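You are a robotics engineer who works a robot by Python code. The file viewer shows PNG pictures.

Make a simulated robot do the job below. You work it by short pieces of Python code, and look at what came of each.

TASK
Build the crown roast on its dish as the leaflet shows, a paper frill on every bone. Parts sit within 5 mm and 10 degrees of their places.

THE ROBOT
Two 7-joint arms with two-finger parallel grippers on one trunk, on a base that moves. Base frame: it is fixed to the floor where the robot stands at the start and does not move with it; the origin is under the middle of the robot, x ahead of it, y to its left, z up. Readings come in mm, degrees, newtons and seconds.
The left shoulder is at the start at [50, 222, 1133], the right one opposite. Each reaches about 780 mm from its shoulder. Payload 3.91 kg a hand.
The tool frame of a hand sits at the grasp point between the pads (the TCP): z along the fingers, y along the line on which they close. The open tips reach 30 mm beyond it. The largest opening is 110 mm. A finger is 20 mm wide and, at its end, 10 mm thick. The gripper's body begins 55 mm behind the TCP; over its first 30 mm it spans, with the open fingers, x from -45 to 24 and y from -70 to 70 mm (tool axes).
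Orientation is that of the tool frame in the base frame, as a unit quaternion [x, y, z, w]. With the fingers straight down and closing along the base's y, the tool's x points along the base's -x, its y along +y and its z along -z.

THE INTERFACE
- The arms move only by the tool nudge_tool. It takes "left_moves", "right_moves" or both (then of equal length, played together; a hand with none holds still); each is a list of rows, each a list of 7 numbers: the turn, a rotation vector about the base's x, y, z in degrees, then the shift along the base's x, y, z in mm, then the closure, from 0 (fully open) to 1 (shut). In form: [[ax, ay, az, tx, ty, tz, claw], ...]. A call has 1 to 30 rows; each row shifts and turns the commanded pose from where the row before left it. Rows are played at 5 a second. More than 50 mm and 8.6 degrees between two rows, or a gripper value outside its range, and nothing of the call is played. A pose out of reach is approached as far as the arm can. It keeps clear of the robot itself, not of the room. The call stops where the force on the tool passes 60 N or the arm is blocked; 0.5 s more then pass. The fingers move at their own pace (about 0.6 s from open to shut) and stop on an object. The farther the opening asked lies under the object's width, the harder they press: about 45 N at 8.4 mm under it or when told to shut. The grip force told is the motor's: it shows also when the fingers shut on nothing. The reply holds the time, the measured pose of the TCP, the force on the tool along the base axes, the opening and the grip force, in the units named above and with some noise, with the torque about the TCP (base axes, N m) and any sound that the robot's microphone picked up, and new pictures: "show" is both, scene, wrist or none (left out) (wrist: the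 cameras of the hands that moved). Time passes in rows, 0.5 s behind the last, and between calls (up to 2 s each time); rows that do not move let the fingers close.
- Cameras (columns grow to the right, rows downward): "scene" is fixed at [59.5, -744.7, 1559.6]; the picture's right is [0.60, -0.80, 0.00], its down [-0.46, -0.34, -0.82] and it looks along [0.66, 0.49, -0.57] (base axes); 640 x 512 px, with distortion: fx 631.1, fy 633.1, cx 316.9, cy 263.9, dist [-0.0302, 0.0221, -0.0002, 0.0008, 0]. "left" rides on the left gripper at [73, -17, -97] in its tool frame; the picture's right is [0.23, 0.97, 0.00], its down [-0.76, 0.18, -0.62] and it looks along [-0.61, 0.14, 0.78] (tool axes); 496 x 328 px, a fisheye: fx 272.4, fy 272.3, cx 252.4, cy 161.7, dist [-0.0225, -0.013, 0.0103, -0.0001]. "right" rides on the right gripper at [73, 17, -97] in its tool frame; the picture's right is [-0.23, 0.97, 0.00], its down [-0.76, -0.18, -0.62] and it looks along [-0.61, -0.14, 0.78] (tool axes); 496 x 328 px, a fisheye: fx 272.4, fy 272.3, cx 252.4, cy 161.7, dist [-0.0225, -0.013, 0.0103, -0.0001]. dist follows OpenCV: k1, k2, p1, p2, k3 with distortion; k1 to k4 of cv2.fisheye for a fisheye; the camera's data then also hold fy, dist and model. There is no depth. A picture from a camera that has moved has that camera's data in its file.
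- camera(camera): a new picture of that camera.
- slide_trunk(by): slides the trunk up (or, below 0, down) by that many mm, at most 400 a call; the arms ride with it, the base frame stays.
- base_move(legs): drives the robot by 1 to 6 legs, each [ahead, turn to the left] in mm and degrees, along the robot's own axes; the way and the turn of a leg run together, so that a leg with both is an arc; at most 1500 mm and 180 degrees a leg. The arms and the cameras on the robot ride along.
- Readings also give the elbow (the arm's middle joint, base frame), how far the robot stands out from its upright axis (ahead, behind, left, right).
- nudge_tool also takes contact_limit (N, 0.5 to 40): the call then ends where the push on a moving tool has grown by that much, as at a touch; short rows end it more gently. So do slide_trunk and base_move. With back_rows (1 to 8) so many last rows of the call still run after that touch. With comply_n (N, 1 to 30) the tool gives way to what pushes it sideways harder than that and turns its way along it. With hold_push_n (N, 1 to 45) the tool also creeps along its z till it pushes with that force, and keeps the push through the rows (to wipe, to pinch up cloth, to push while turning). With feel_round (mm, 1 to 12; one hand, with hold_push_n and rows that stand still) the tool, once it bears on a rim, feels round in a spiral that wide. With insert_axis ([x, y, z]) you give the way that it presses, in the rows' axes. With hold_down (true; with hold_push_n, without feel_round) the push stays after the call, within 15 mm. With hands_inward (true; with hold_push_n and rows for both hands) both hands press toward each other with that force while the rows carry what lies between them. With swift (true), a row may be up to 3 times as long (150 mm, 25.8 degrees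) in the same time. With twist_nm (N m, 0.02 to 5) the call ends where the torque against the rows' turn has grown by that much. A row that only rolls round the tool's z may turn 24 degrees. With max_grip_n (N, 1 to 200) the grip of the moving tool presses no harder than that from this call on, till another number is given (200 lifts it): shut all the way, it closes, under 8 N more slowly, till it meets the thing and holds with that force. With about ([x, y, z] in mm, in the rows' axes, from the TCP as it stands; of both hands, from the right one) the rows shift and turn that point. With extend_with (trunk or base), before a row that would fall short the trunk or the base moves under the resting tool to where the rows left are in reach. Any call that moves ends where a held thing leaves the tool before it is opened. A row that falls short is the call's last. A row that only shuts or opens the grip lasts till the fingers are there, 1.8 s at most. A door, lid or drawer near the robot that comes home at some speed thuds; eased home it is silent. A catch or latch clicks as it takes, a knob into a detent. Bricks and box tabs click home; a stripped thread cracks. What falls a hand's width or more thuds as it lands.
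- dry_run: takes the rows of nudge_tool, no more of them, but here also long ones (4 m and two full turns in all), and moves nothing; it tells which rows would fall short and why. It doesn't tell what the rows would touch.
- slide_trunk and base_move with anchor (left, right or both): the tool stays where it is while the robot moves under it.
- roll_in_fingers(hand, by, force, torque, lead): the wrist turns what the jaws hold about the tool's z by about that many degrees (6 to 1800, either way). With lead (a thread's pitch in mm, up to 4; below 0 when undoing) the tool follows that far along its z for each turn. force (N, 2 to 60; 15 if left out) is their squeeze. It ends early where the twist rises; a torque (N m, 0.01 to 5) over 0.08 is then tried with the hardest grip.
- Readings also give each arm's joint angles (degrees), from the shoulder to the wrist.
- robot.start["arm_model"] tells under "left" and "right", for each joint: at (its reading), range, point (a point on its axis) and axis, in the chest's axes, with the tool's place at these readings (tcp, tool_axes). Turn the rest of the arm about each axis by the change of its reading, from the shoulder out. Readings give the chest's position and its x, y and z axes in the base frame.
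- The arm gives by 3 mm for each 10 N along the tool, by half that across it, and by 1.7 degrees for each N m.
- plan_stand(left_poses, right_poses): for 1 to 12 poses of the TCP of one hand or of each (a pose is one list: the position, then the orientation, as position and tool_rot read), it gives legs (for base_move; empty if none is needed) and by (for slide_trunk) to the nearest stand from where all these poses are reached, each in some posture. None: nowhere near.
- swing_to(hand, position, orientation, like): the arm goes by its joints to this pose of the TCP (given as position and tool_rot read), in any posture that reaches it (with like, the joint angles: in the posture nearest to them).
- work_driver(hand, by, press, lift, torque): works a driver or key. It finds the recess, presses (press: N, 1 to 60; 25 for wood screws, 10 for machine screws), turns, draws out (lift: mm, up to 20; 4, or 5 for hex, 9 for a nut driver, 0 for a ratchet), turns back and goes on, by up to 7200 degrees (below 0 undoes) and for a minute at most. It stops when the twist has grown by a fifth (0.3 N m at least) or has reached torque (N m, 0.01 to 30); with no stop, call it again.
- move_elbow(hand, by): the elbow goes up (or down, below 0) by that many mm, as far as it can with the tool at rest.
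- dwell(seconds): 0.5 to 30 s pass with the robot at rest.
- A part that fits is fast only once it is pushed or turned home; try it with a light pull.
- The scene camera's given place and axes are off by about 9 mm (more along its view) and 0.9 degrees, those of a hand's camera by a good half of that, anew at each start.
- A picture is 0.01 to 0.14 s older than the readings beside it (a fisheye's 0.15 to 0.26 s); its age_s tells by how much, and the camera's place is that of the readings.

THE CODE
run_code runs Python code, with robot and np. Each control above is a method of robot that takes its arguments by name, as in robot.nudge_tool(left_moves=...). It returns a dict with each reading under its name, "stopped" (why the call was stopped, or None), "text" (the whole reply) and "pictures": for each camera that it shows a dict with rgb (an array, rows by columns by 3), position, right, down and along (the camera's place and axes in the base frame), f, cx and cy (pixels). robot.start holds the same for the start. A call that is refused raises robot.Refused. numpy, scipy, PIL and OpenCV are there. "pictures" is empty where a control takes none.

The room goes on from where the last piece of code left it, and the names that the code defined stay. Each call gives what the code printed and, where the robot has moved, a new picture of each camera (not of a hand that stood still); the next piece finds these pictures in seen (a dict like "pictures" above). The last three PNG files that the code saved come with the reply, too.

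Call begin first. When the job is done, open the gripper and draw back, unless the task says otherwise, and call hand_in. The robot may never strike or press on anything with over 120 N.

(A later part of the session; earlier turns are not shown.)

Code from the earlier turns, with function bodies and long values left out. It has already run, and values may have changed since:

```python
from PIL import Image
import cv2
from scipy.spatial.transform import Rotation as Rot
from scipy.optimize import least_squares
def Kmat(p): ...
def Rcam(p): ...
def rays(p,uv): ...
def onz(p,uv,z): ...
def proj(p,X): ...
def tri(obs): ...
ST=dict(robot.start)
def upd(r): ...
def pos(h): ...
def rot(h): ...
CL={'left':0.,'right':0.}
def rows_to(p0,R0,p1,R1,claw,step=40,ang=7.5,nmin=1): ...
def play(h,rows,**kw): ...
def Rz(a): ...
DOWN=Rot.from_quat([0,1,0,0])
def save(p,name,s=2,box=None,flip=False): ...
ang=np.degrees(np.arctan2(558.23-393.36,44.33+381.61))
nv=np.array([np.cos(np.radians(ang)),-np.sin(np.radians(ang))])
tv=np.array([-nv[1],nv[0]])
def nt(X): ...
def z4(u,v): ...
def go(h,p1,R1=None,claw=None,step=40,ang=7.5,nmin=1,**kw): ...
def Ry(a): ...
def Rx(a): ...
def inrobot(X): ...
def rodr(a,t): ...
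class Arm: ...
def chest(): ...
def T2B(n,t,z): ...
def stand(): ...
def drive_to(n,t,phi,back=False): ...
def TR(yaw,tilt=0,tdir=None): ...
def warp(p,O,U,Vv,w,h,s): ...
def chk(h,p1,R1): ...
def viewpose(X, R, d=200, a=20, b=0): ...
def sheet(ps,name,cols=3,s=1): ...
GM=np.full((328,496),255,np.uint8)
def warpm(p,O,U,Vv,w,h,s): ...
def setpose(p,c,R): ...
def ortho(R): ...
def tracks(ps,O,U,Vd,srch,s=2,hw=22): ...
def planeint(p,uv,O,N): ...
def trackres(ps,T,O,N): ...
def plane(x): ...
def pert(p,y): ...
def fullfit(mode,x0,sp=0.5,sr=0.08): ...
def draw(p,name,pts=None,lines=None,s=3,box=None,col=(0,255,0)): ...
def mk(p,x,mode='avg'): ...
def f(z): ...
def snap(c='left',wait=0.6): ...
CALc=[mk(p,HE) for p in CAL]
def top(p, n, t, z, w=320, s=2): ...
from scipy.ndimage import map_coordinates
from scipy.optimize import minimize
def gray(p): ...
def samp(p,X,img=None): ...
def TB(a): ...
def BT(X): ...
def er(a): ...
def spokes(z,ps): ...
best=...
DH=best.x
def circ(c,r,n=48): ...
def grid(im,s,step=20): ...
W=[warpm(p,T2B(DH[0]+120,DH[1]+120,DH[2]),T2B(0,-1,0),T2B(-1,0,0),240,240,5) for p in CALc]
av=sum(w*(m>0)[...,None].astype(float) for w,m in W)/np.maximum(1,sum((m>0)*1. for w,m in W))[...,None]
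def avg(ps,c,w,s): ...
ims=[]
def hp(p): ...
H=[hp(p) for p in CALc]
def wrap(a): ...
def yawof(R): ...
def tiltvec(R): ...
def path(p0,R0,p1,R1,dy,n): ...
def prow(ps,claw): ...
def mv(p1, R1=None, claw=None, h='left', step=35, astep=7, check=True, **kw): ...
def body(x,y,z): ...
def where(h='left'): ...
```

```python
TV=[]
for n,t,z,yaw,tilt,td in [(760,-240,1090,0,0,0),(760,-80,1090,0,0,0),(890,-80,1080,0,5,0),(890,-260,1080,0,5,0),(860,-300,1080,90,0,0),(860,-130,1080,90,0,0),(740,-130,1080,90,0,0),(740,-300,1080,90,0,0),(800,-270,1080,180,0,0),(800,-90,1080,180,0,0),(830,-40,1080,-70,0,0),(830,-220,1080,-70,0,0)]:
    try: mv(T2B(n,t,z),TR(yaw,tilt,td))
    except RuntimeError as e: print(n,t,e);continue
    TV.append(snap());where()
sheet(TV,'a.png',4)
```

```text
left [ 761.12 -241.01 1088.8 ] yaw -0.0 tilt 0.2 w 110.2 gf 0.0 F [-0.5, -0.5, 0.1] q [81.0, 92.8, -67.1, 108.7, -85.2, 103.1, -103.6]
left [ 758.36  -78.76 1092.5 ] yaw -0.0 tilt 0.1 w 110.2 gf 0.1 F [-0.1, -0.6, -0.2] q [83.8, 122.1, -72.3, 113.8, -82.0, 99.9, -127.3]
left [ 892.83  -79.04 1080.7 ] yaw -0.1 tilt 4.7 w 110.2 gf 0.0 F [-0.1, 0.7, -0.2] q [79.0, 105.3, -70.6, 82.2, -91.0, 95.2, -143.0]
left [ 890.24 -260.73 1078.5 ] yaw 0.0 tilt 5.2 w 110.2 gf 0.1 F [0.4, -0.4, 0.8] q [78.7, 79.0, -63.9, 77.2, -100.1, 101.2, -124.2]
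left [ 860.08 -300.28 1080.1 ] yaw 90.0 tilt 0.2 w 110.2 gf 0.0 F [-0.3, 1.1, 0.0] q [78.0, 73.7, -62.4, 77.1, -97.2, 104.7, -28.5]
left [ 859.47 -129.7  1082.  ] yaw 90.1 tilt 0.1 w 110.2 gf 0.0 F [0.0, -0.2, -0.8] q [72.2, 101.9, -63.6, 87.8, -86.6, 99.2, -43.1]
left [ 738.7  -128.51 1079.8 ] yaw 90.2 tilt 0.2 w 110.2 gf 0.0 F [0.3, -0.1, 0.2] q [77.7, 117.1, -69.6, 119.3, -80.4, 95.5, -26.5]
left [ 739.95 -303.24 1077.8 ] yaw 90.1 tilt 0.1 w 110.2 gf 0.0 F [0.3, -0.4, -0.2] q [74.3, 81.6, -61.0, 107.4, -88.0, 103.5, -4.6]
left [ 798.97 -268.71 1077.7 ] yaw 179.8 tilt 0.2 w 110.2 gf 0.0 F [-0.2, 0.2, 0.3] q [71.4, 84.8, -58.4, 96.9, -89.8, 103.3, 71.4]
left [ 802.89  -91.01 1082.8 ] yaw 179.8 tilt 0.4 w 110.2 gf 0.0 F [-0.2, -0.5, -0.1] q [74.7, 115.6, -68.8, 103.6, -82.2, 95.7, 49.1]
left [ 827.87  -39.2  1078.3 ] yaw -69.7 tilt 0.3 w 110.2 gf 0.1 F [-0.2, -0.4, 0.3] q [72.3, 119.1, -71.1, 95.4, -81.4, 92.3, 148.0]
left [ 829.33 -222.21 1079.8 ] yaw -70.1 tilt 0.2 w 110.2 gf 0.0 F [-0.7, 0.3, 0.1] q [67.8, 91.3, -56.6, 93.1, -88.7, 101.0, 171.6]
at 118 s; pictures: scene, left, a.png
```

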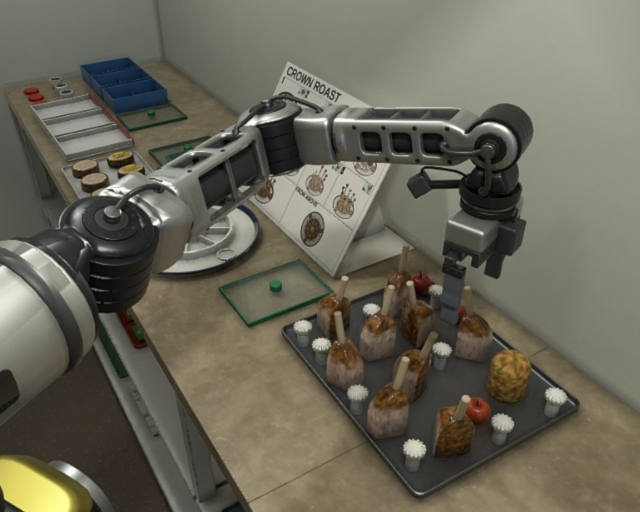

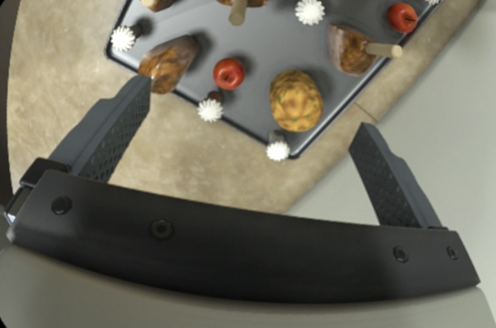

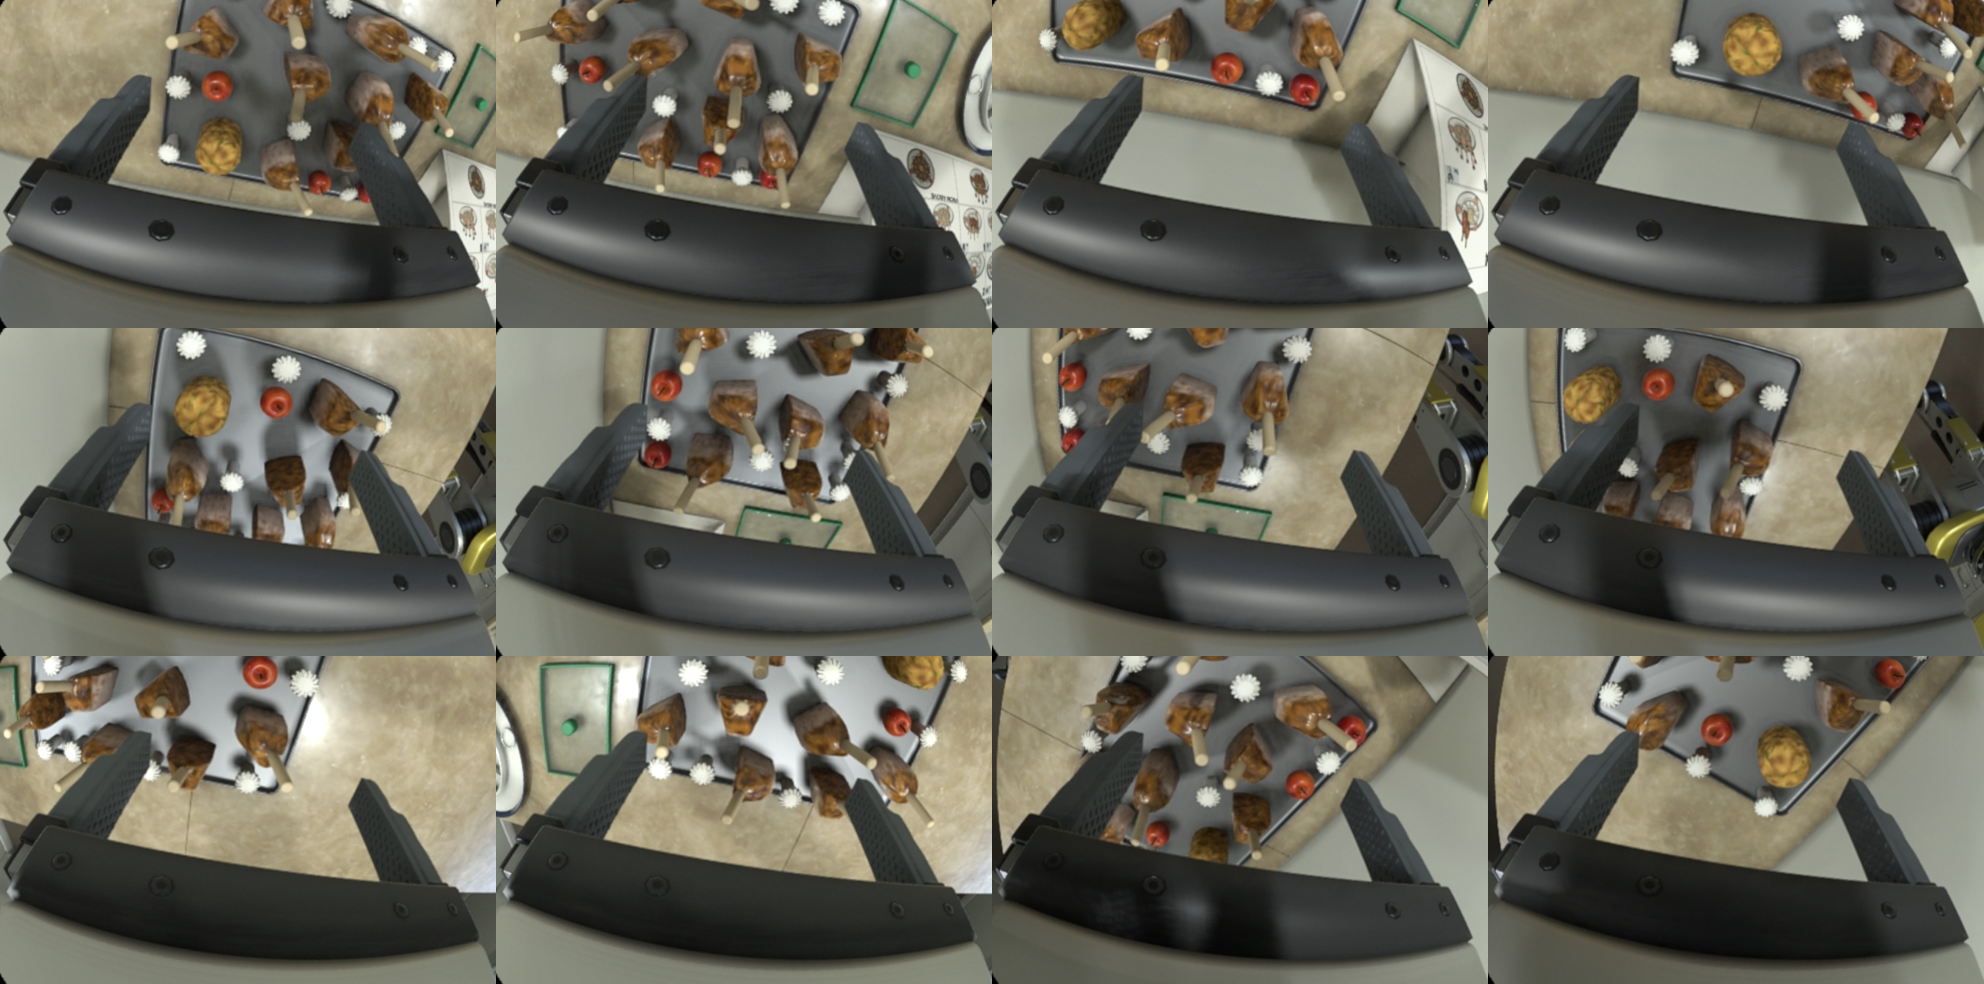

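```python
from scipy import ndimage as ndi
def blobs(p,mask,amin=40,amax=3000):
    lab,n=ndi.label(ndi.binary_fill_holes(mask));out=[]
    edge=cv2.dilate((GM==0).astype(np.uint8),np.ones((3,3)))>0
    for i in range(1,n+1):
        m=lab==i;a=m.sum()
        if a<amin or a>amax or (m&edge).any(): continue
        y,x=np.nonzero(m);d=rays(p,np.c_[x,y]);c=d.mean(0);c/=np.linalg.norm(c)
        an=np.arccos(np.clip(d@c,-1,1))
        out.append(dict(uv=proj(p,p['position']+100*c)[0],a=a,rad=np.sqrt(2*np.mean(an**2)),mx=an.max()))
    return out
def whitem(p):
    im=p['rgb'].astype(int);return ndi.binary_opening((im.min(2)>185)&(im.max(2)-im.min(2)<40),iterations=1)
def redm(p):
    im=p['rgb'].astype(float);return ndi.binary_opening((im[...,0]>2.3*im[...,1])&(im[...,0]>2.3*im[...,2])&(im[...,0]>45),iterations=2)
def locate(ps,mf,guess,tol=18,rr=(8,25)):
    B=[blobs(p,mf(p)) for p in ps];res=[]
    for g in guess:
        X=TB(g)
        for it in range(3):
            ob=[];rs=[]
            for p,bs in zip(ps,B):
                for b in bs:
                    d=rays(p,b['uv'])[0];v=X-p['position'];r_=b['rad']*np.linalg.norm(v)
                    if np.linalg.norm(v-d*(v@d))<[tol,6,3][it] and rr[0]<r_<rr[1] and b['mx']<1.3*b['rad']: ob.append((p,b['uv']));rs.append(r_)
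            if len(ob)>=2: X,e=tri(ob)
            else: e=[]
        res.append(BT(X));print(BT(X),len(ob),np.round(e,1),np.round(np.mean(rs),1))
    return np.array(res)
fg=[(718,-1),(721,-53),(838,-24),(965,-44),(873,-161),(710,-166),(716,-287),(846,-316),(946,-321)]
FR=locate(TV,whitem,[(a-8,b-10,910) for a,b in fg],25)
AP=locate(TV,redm,[(967,0,885),(963,-98,885),(841,-279,885)],25)
for k,uv in [(2,(200,88)),(2,(320,110)),(3,(180,113)),(3,(330,138)),(4,(110,50))]: print(BT(onz(TV[k],uv,864)))
```

```text
[702.82  -8.47 902.87] 3 [0.9 1.  0.1] 11.1
[702.47 -54.5  895.21] 2 [0.7 0.8] 10.4
[819.72 -28.44 900.3 ] 5 [0.7 1.8 1.  0.8 0.7] 11.1
[944.08 -45.48 900.34] 4 [0.6 1.5 0.8 0.6] 11.3
[ 853.87 -161.2   901.2 ] 4 [1.4 0.9 0.4 1.1] 11.1
[ 694.19 -165.99  900.88] 3 [0.9 0.4 0.3] 9.6
numpy/_core/fromnumeric.py:3860: RuntimeWarning: Mean of empty slice.
  return _methods._mean(a, axis=axis, dtype=dtype,
numpy/_core/_methods.py:144: RuntimeWarning: invalid value encountered in scalar divide
  ret = ret.dtype.type(ret / rcount)
[ 705.9  -288.81  902.87] 0 [] nan
[ 828.37 -313.09  900.66] 5 [0.7 0.2 1.2 1.7 2.2] 10.2
[ 926.36 -316.82  901.34] 6 [0.6 1.6 0.8 0.5 0.7 1.5] 11.1
[948.05  -1.83 883.54] 2 [0.3 0.2] 14.7
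[944.55 -96.73 876.6 ] 5 [0.1 1.1 0.9 1.2 0.7] 14.7
[ 831.95 -267.77  867.4 ] 0 [] nan
[ 991.21 -129.01  864.  ]
[985.52  28.1  864.  ]
[1032.52 -332.74  864.  ]
[1024.24 -121.27  864.  ]
[1031.83 -257.7   864.  ]
at 118 s; pictures: none, as the robot has not moved
```

```python
import warnings;warnings.filterwarnings('ignore')
clk=dict(I=[(171,43),(517,37),(381,426),(1725,388),(286,785),(930,822)],H=[(298,43),(592,15),(927,351),(1727,492),(174,786)],G=[(296,117),(611,85),(293,513),(857,340),(1657,496),(158,712),(871,763)],
E=[(447,63),(752,8),(1268,450),(60,785),(730,819)],F=[(308,212),(660,187),(1162,62),(1871,113),(688,367),(1048,357)],A=[(449,132),(811,89),(815,516),(1191,497),(663,750)],C=[(734,122),(790,463),(1150,437),(42,687),(741,707)],D=[(720,147),(1950,77),(757,450),(1201,759)],B=[(786,204),(1339,96),(1962,142),(680,509),(1351,745)])
TIP={}
for k in sorted(clk):
    X,e=tri([(TV[(v//328)*4+u//496],(u%496,v%328)) for u,v in clk[k]]);TIP[k]=BT(X);print(k,TIP[k],np.round(e,1))
def lookat(p,X,fov=120,size=300,up=(0,0,1),mask=False):
    # virtual pinhole view centred on X, fov mm wide at X's distance
    d=X-p['position'];d=d/np.linalg.norm(d);r=np.cross(d,up);r/=np.linalg.norm(r);dn=np.cross(d,r)
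    o=X-fov/2*r-fov/2*dn
    im,m=warpm(p,o,r,dn,fov+1e-6,fov+1e-6,size/fov);im=im[:size,:size].copy()
    def f(Y):
        v=np.array(Y).reshape(-1,3)-p['position'];Q=p['position']+v*(((X-p['position'])@d)/(v@d))[:,None]-o
        return np.c_[Q@r,Q@dn]*size/fov
    def g(uv):
        uv=np.array(uv,float).reshape(-1,2)*fov/size;return proj(p,o+uv[:,:1]*r+uv[:,1:]*dn)
    return im,f,g
def vis(p,X):
    uv=proj(p,X).round().astype(int);return all(0<=u<496 and 0<=v<328 and GM[v,u]>0 for u,v in uv)
ims=[]
for k in 'CGI':
    c=TIP[k]*[1,1,0]+[0,0,930];vs=[p for p in TV if vis(p,TB([TIP[k],c-[0,0,50]]))][:5]
    ims+=[lookat(p,TB(c),140,380)[0] for p in vs]+[np.zeros((380,380,3),np.uint8)]*(5-len(vs))
sheet(ims,'a.png',5)
```

```text
A [767.17 -25.94 979.34] [0.2 0.4 0.4 0.7 1.2]
B [901.9   -4.45 978.93] [0.9 3.5 2.  1.8 1.9]
C [811.57 -79.73 977.06] [2.5 1.8 3.7 1.8 2.1]
D [835.09 -85.17 978.36] [ 6.7  9.1  9.5 26.8]
E [711.07 -89.13 982.32] [11.2  5.8  2.   4.9  4.1]
F [ 908.93 -142.53  977.79] [2.  0.2 1.  2.9 1.3 0.8]
G [ 796.88 -194.98  979.16] [2.2 2.8 0.8 1.6 0.7 2.  0.9]
H [ 734.96 -213.53  979.85] [2.2 1.1 1.3 1.3 1.5]
I [ 755.03 -305.35  979.46] [2.2 0.2 1.5 1.2 0.8 1.1]
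at 118 s; pictures: a.png
```

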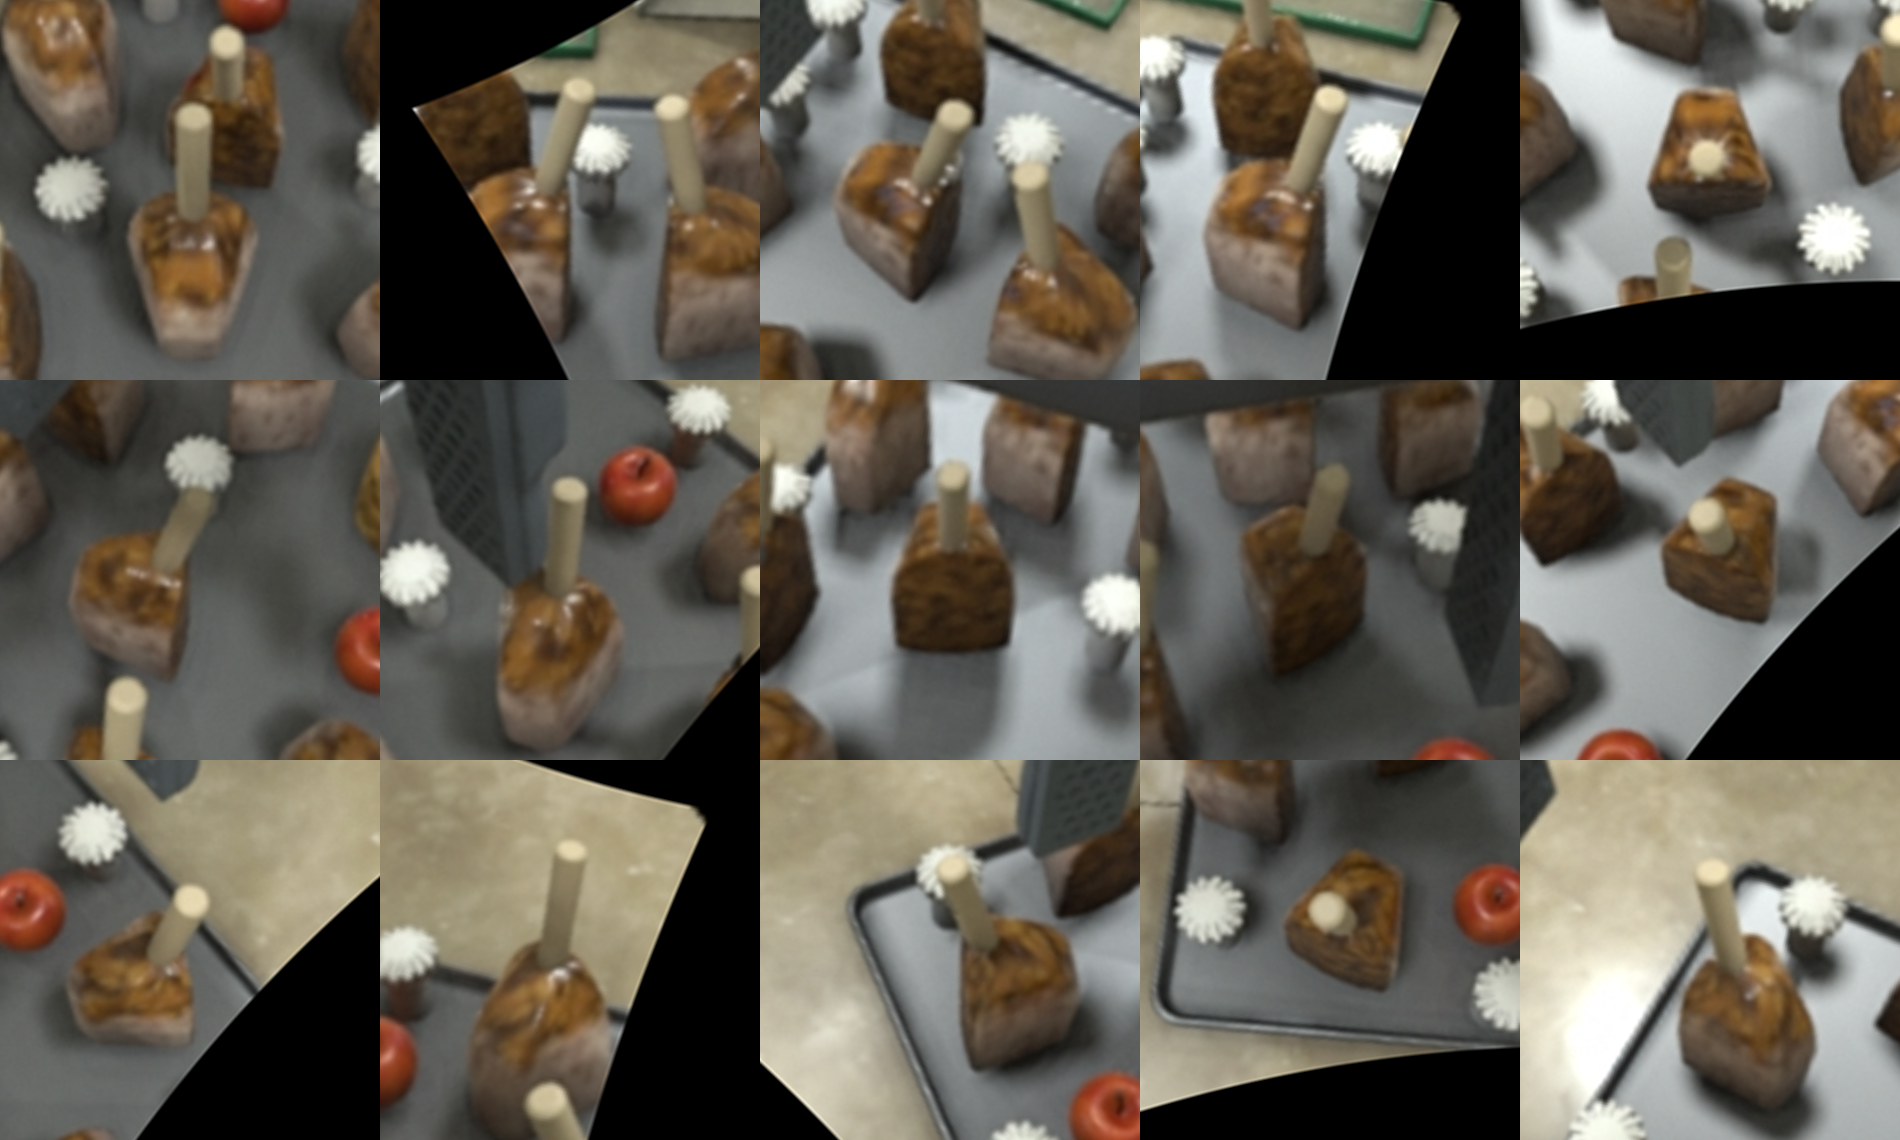

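```python
OB=[]
cl={'C':[dict(t=(194,116),r=(194,215),iL=(165,356),iR=(219,356)),dict(t=(577,94),r=(548,190)),dict(t=(956,115),r=(928,182),oR=(912,296),iR=(850,243)),dict(t=(1330,100),r=(1300,188),oR=(1302,328),iR=(1216,288)),dict(t=(1707,158))],
'G':[dict(r=(168,566),oR=(174,679),iR=(85,640)),dict(t=(569,491),r=(562,590)),dict(t=(954,475),r=(953,545),oR=(897,646),oL=(1008,646)),dict(t=(1331,478),r=(1317,548),oR=(1278,672),oL=(1360,628)),dict(t=(1708,514),oL=(1769,621),oR=(1678,584))],
'I':[dict(t=(191,900),r=(163,958),oR=(192,1046)),dict(t=(571,851),r=(557,962)),dict(t=(953,868),r=(985,945),oL=(977,1068),iL=(1068,1037)),dict(t=(1327,911),oL=(1387,990)),dict(t=(1712,873),r=(1732,972))]}
for i,k in enumerate('CGI'):
    c=TIP[k]*[1,1,0]+[0,0,930];vs=[p for p in TV if vis(p,TB([TIP[k],c-[0,0,50]]))][:5]
    for p,d in zip(vs,cl[k]):
        g=lookat(p,TB(c),140,380)[2]
        for n_,uv in d.items(): OB.append((i,p,n_,g((uv[0]%380,uv[1]%380))[0]))
def cpt(m,n_):
    zt,ur,zr,uo,wo,ui,wi,zb=m
    return np.array({'t':(0,0,zt),'r':(ur,0,zr),'oL':(uo,wo,zb),'oR':(uo,-wo,zb),'iL':(ui,wi,zb),'iR':(ui,-wi,zb)}[n_],float)
def cw(pose,q):
    q=np.array(q,float);return TB(np.array([pose[0],pose[1],0])+q[...,:1]*er(pose[2])+q[...,1:2]*er(pose[2]+90)+q[...,2:3]*np.array([0,0,1]))
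f=lambda z:np.concatenate([proj(p,cw(z[8+3*i:11+3*i],cpt(z[:8],n_)))[0]-uv for i,p,n_,uv in OB])
s=least_squares(f,[979,-9,938,-3,23,-45,10,867,811,-80,0,797,-195,-80,755,-305,-130],loss='soft_l1');print(s.x,np.abs(s.fun).max(),s.fun.std())
CM=s.x[:8];print('lean',np.degrees(np.arctan2(-CM[1],CM[0]-CM[2])))
```

```text
[ 980.4   -10.91  931.49   -8.84   23.31  -48.32   10.96  865.54  813.13  -80.66    6.95  797.92 -195.56  -64.44  754.91 -305.19 -109.59] 3.4871748677600607 1.0310349001882566
lean 12.575001499750307
at 118 s; pictures: none, as the robot has not moved
```

```python
def colimg(p):
    if 'ci' not in p:
        im=cv2.GaussianBlur(p['rgb'].astype(np.float32),(0,0),0.6);im=cv2.cvtColor(im/255,cv2.COLOR_RGB2Lab);im[...,1:]*=2;p['ci']=im
    return p['ci']
def edgesearch(p,X,Tn,rng,gm=None):
    gm=p.get('gm',GM) if gm is None else gm
    uv=proj(p,X);t=proj(p,X+0.3*Tn)-uv;t/=np.linalg.norm(t,axis=1,keepdims=True)+1e-9;nr=np.c_[-t[:,1],t[:,0]]
    ks=np.arange(-rng-1,rng+1.01,0.5);Q=uv[:,None]+ks[None,:,None]*nr[:,None];im=colimg(p)
    V=np.stack([map_coordinates(im[...,c],[Q[...,1],Q[...,0]],order=1) for c in range(3)],-1)
    ok=(map_coordinates(gm,[Q[...,1],Q[...,0]],order=0)>0).all(1)
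    G=np.linalg.norm(V[:,4:]-V[:,:-4],axis=2);kk=ks[2:-2]
    i=np.argmax(G*np.exp(-(kk/(1.3*rng))**2),1);ii=np.clip(i,1,len(kk)-2);a=np.arange(len(X))
    for _ in range(2): ii=np.clip(ii+np.argmax(np.c_[G[a,ii-1],G[a,ii],G[a,ii+1]],1)-1,1,len(kk)-2)
    g0,g1,g2=G[a,ii-1],G[a,ii],G[a,ii+1];ok&=(g1>=g0)&(g1>=g2)&(g1>4)
    off=kk[ii]+0.5*np.clip((g0-g2)/(2*(g0+g2-2*g1)-1e-9),-1,1)
    return uv+off[:,None]*nr,nr,ok*np.sqrt(np.minimum(g1,20)/20),G[:,len(kk)//2]
def edgefit(ps,model,x0,rngs=(5,3,2,2),prior=None,verbose=False):
    x=np.array(x0,float);x00=x.copy()
    for rng in rngs:
        D=[]
        for p in ps:
            X,Tn,w=model(x,p);e,nr,ok,_=edgesearch(p,X,Tn,rng);D.append((e,nr,ok*w))
        def f(x):
            r=np.concatenate([((proj(p,model(x,p)[0])-e)*nr).sum(1)*w for p,(e,nr,w) in zip(ps,D)])
            sc=0.25*rng;r=np.sign(r)*sc*np.sqrt(np.log1p((r/sc)**2))
            return np.r_[r,(x-x00)/(np.array(prior) if prior is not None else 100)]
        s=least_squares(f,x,method='lm');x=s.x
    n=sum((w>0).sum() for _,_,w in D)
    return x,(int(n),round(float(np.sqrt((s.fun**2).sum()/max(n,1))),2))
def unit(v): v=np.asarray(v,float);return v/np.linalg.norm(v,axis=-1,keepdims=True)
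def cylsil(p,a,b,r,n=10):
    s=np.linspace(0,1,n)[:,None];C=a+(b-a)*s;ax=unit(b-a);v=p['position']-a;v=v-ax*(v@ax);D=np.linalg.norm(v);v/=D;sd=np.cross(ax,v)
    c=min(r/D,0.99);sn=np.sqrt(1-c*c)
    return np.r_[C+r*(c*v+sn*sd),C+r*(c*v-sn*sd)],np.tile(ax,(2*n,1)),v,sd
def arc(c,v,sd,r,a0,a1,n):
    a=np.radians(np.linspace(a0,a1,n))[:,None];return c+r*(np.cos(a)*v+np.sin(a)*sd),-np.sin(a)*v+np.cos(a)*sd
BR=[5.0];LEAN=[12.6];CH=114.9
def bone_edges(p,tip,ax,L=36):
    X,Tn,v,sd=cylsil(p,tip-3*ax,tip-L*ax,BR[0],10);X2,T2=arc(tip,v,sd,BR[0],100,260,8)
    w=1.0 if abs(unit(p['position']-tip)@ax)<0.95 else 0.0
    return np.r_[X,X2],np.r_[Tn,T2],np.r_[np.full(20,w),np.ones(8)]
def chop_edges(p,tip,R,m=None):
    # R: columns = outward, left, up of the chop; tip: world point
    uo,wo,ui,wi=CM[3:7] if m is None else m
    l=np.radians(LEAN[0]);X,Tn,W=bone_edges(p,tip,R@np.array([np.sin(l),0,np.cos(l)]));X=[X];Tn=[Tn];W=[W]
    P_=np.array([(uo,-wo,-CH),(uo,wo,-CH),(ui,wi,-CH),(ui,-wi,-CH)])@R.T+tip;fv=[]
    for i in range(4):
        a,b=P_[i],P_[(i+1)%4];t=unit(b-a);nr=np.cross(t,R[:,2]);c=unit(p['position']-(a+b)/2)@nr;fv.append(c)
        n=[10,8,5,8][i];X.append(a+(b-a)*np.linspace(.15,.85,n)[:,None]);Tn.append(np.tile(t,(n,1)));W.append(np.full(n,0.7*(c>0.15)))
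    return np.concatenate(X),np.concatenate(Tn),np.concatenate(W)
def Rt_(yaw): return Rz(yaw-ang).as_matrix()
def chopmodel(x,p): return chop_edges(p,T2B(x[0],x[1],980.4),Rt_(x[2]))
def overlay(p,X,model_pts,fov=140,size=380):
    im,f,g=lookat(p,X,fov,size)
    for u in f(model_pts): cv2.circle(im,tuple(np.round(u*16-8).astype(int).tolist()),18,(0,255,0),-1,cv2.LINE_AA,4)
    return im
TIP['D']=np.array([843,-86,980]);TIP['E']=np.array([711,-88,980])
CP={};ims=[]
for k in sorted(TIP):
    vs=[p for p in TV if vis(p,TB([TIP[k]]))];sc=[]
    for yw in range(0,360,10):
        t=0
        for p in vs:
            X,Tn,w=chopmodel([*TIP[k][:2],yw],p);e,nr,ok,g=edgesearch(p,X,Tn,1);t+=(np.minimum(g,25)*w).sum()
        sc.append(t)
    x,q=edgefit(vs,chopmodel,[*TIP[k][:2],10*np.argmax(sc)]);x[2]=wrap(x[2]);CP[k]=x;print(k,x,q,len(vs))
    c=T2B(x[0],x[1],930);v2=sorted(vs,key=lambda p:-int(vis(p,c-[0,0,60])))[:2]
    for p in v2: X,Tn,w=chopmodel(x,p);ims.append(overlay(p,c,X[w>0],140,320))
sheet(ims,'a.png',6)
```

```text
A [767.09 -25.5  -65.33] (183, 0.45) 7
B [902.43  -5.27  25.32] (143, 0.4) 4
C [812.65 -80.55   9.01] (166, 0.48) 6
D [843.43 -87.19 170.86] (144, 0.41) 5
E [711.7  -90.08  95.51] (149, 0.39) 5
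F [ 908.94 -142.18  104.6 ] (159, 0.48) 6
G [ 797.4  -195.61  -63.68] (199, 0.42) 8
H [ 735.53 -212.81    5.1 ] (136, 0.44) 6
I [ 754.78 -304.6  -112.24] (177, 0.35) 6
at 118 s; pictures: a.png
```

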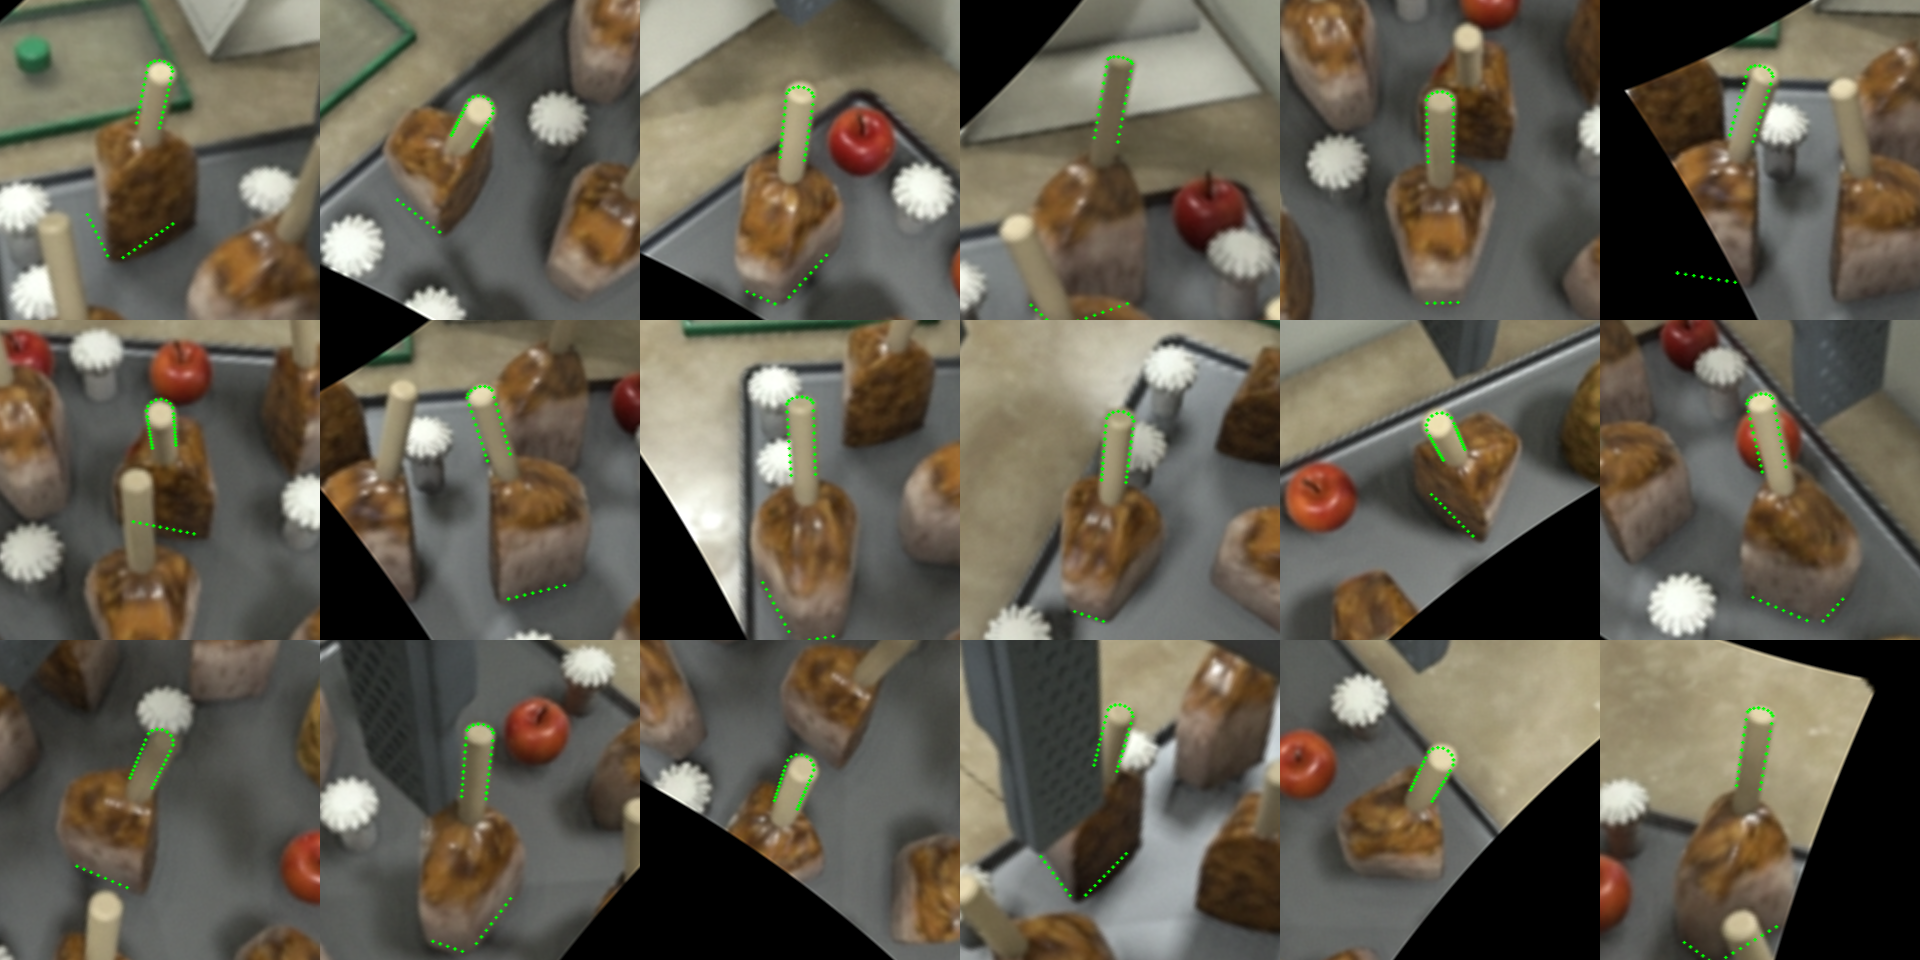

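```python
def sph_edges(p,c,r,n=32):
    v=p['position']-c;D=np.linalg.norm(v);v/=D;a=unit(np.cross(v,[0,0,1.]));b=np.cross(v,a);k=r/D
    X,Tn=arc(c+v*r*k,a,b,r*np.sqrt(1-k*k),0,360-360/n,n);return X,Tn,np.ones(n)
applem=lambda x,p:sph_edges(p,T2B(*x[:3]),x[3])
ims=[];APF=[]
for g in [(948,-2,882,17),(945,-97,882,17),(832,-268,882,17)]:
    vs=[p for p in TV if vis(p,TB(g[:3]))];x,q=edgefit(vs,applem,g,(6,4,3,2,2));print(x,q,len(vs));APF.append(x)
    for p in (vs*2)[:6]: ims.append(overlay(p,TB(x[:3]),applem(x,p)[0],70,320))
def stuffm(x,p):
    c=T2B(x[0],x[1],866);X,Tn,v,sd=cylsil(p,c+[0,0,6],c+[0,0,35],x[2],10);X2,T2=arc(c+[0,0,1],v,sd,x[3],-60,60,12)
    return np.r_[X,X2],np.r_[Tn,T2],np.ones(32)
vs=[p for p in TV if vis(p,T2B(905,-255,890))];SF,q=edgefit(vs,stuffm,(905,-255,27,26),(8,5,3,2,2));print(SF,q,len(vs))
for p in (vs*2)[:6]: ims.append(overlay(p,T2B(SF[0],SF[1],890),stuffm(SF,p)[0],100,320))
sheet(ims,'a.png',6)
ims=[]
for k in (0,4,7,8):
    vs=[p for p in TV if vis(p,TB(FR[k]))]
    for p in (vs*3)[:6]: ims.append(lookat(p,TB(FR[k]-[0,0,12]),64,320)[0])
sheet(ims,'b.png',6)
```

```text
[949.28  -0.04 882.42  17.42] (122, 0.44) 5
[945.33 -93.59 882.13  17.38] (253, 0.44) 9
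[ 826.53 -268.04  882.5    17.38] (231, 0.43) 8
[ 903.79 -252.     27.57   26.51] (169, 0.36) 7
at 118 s; pictures: a.png, b.png
```

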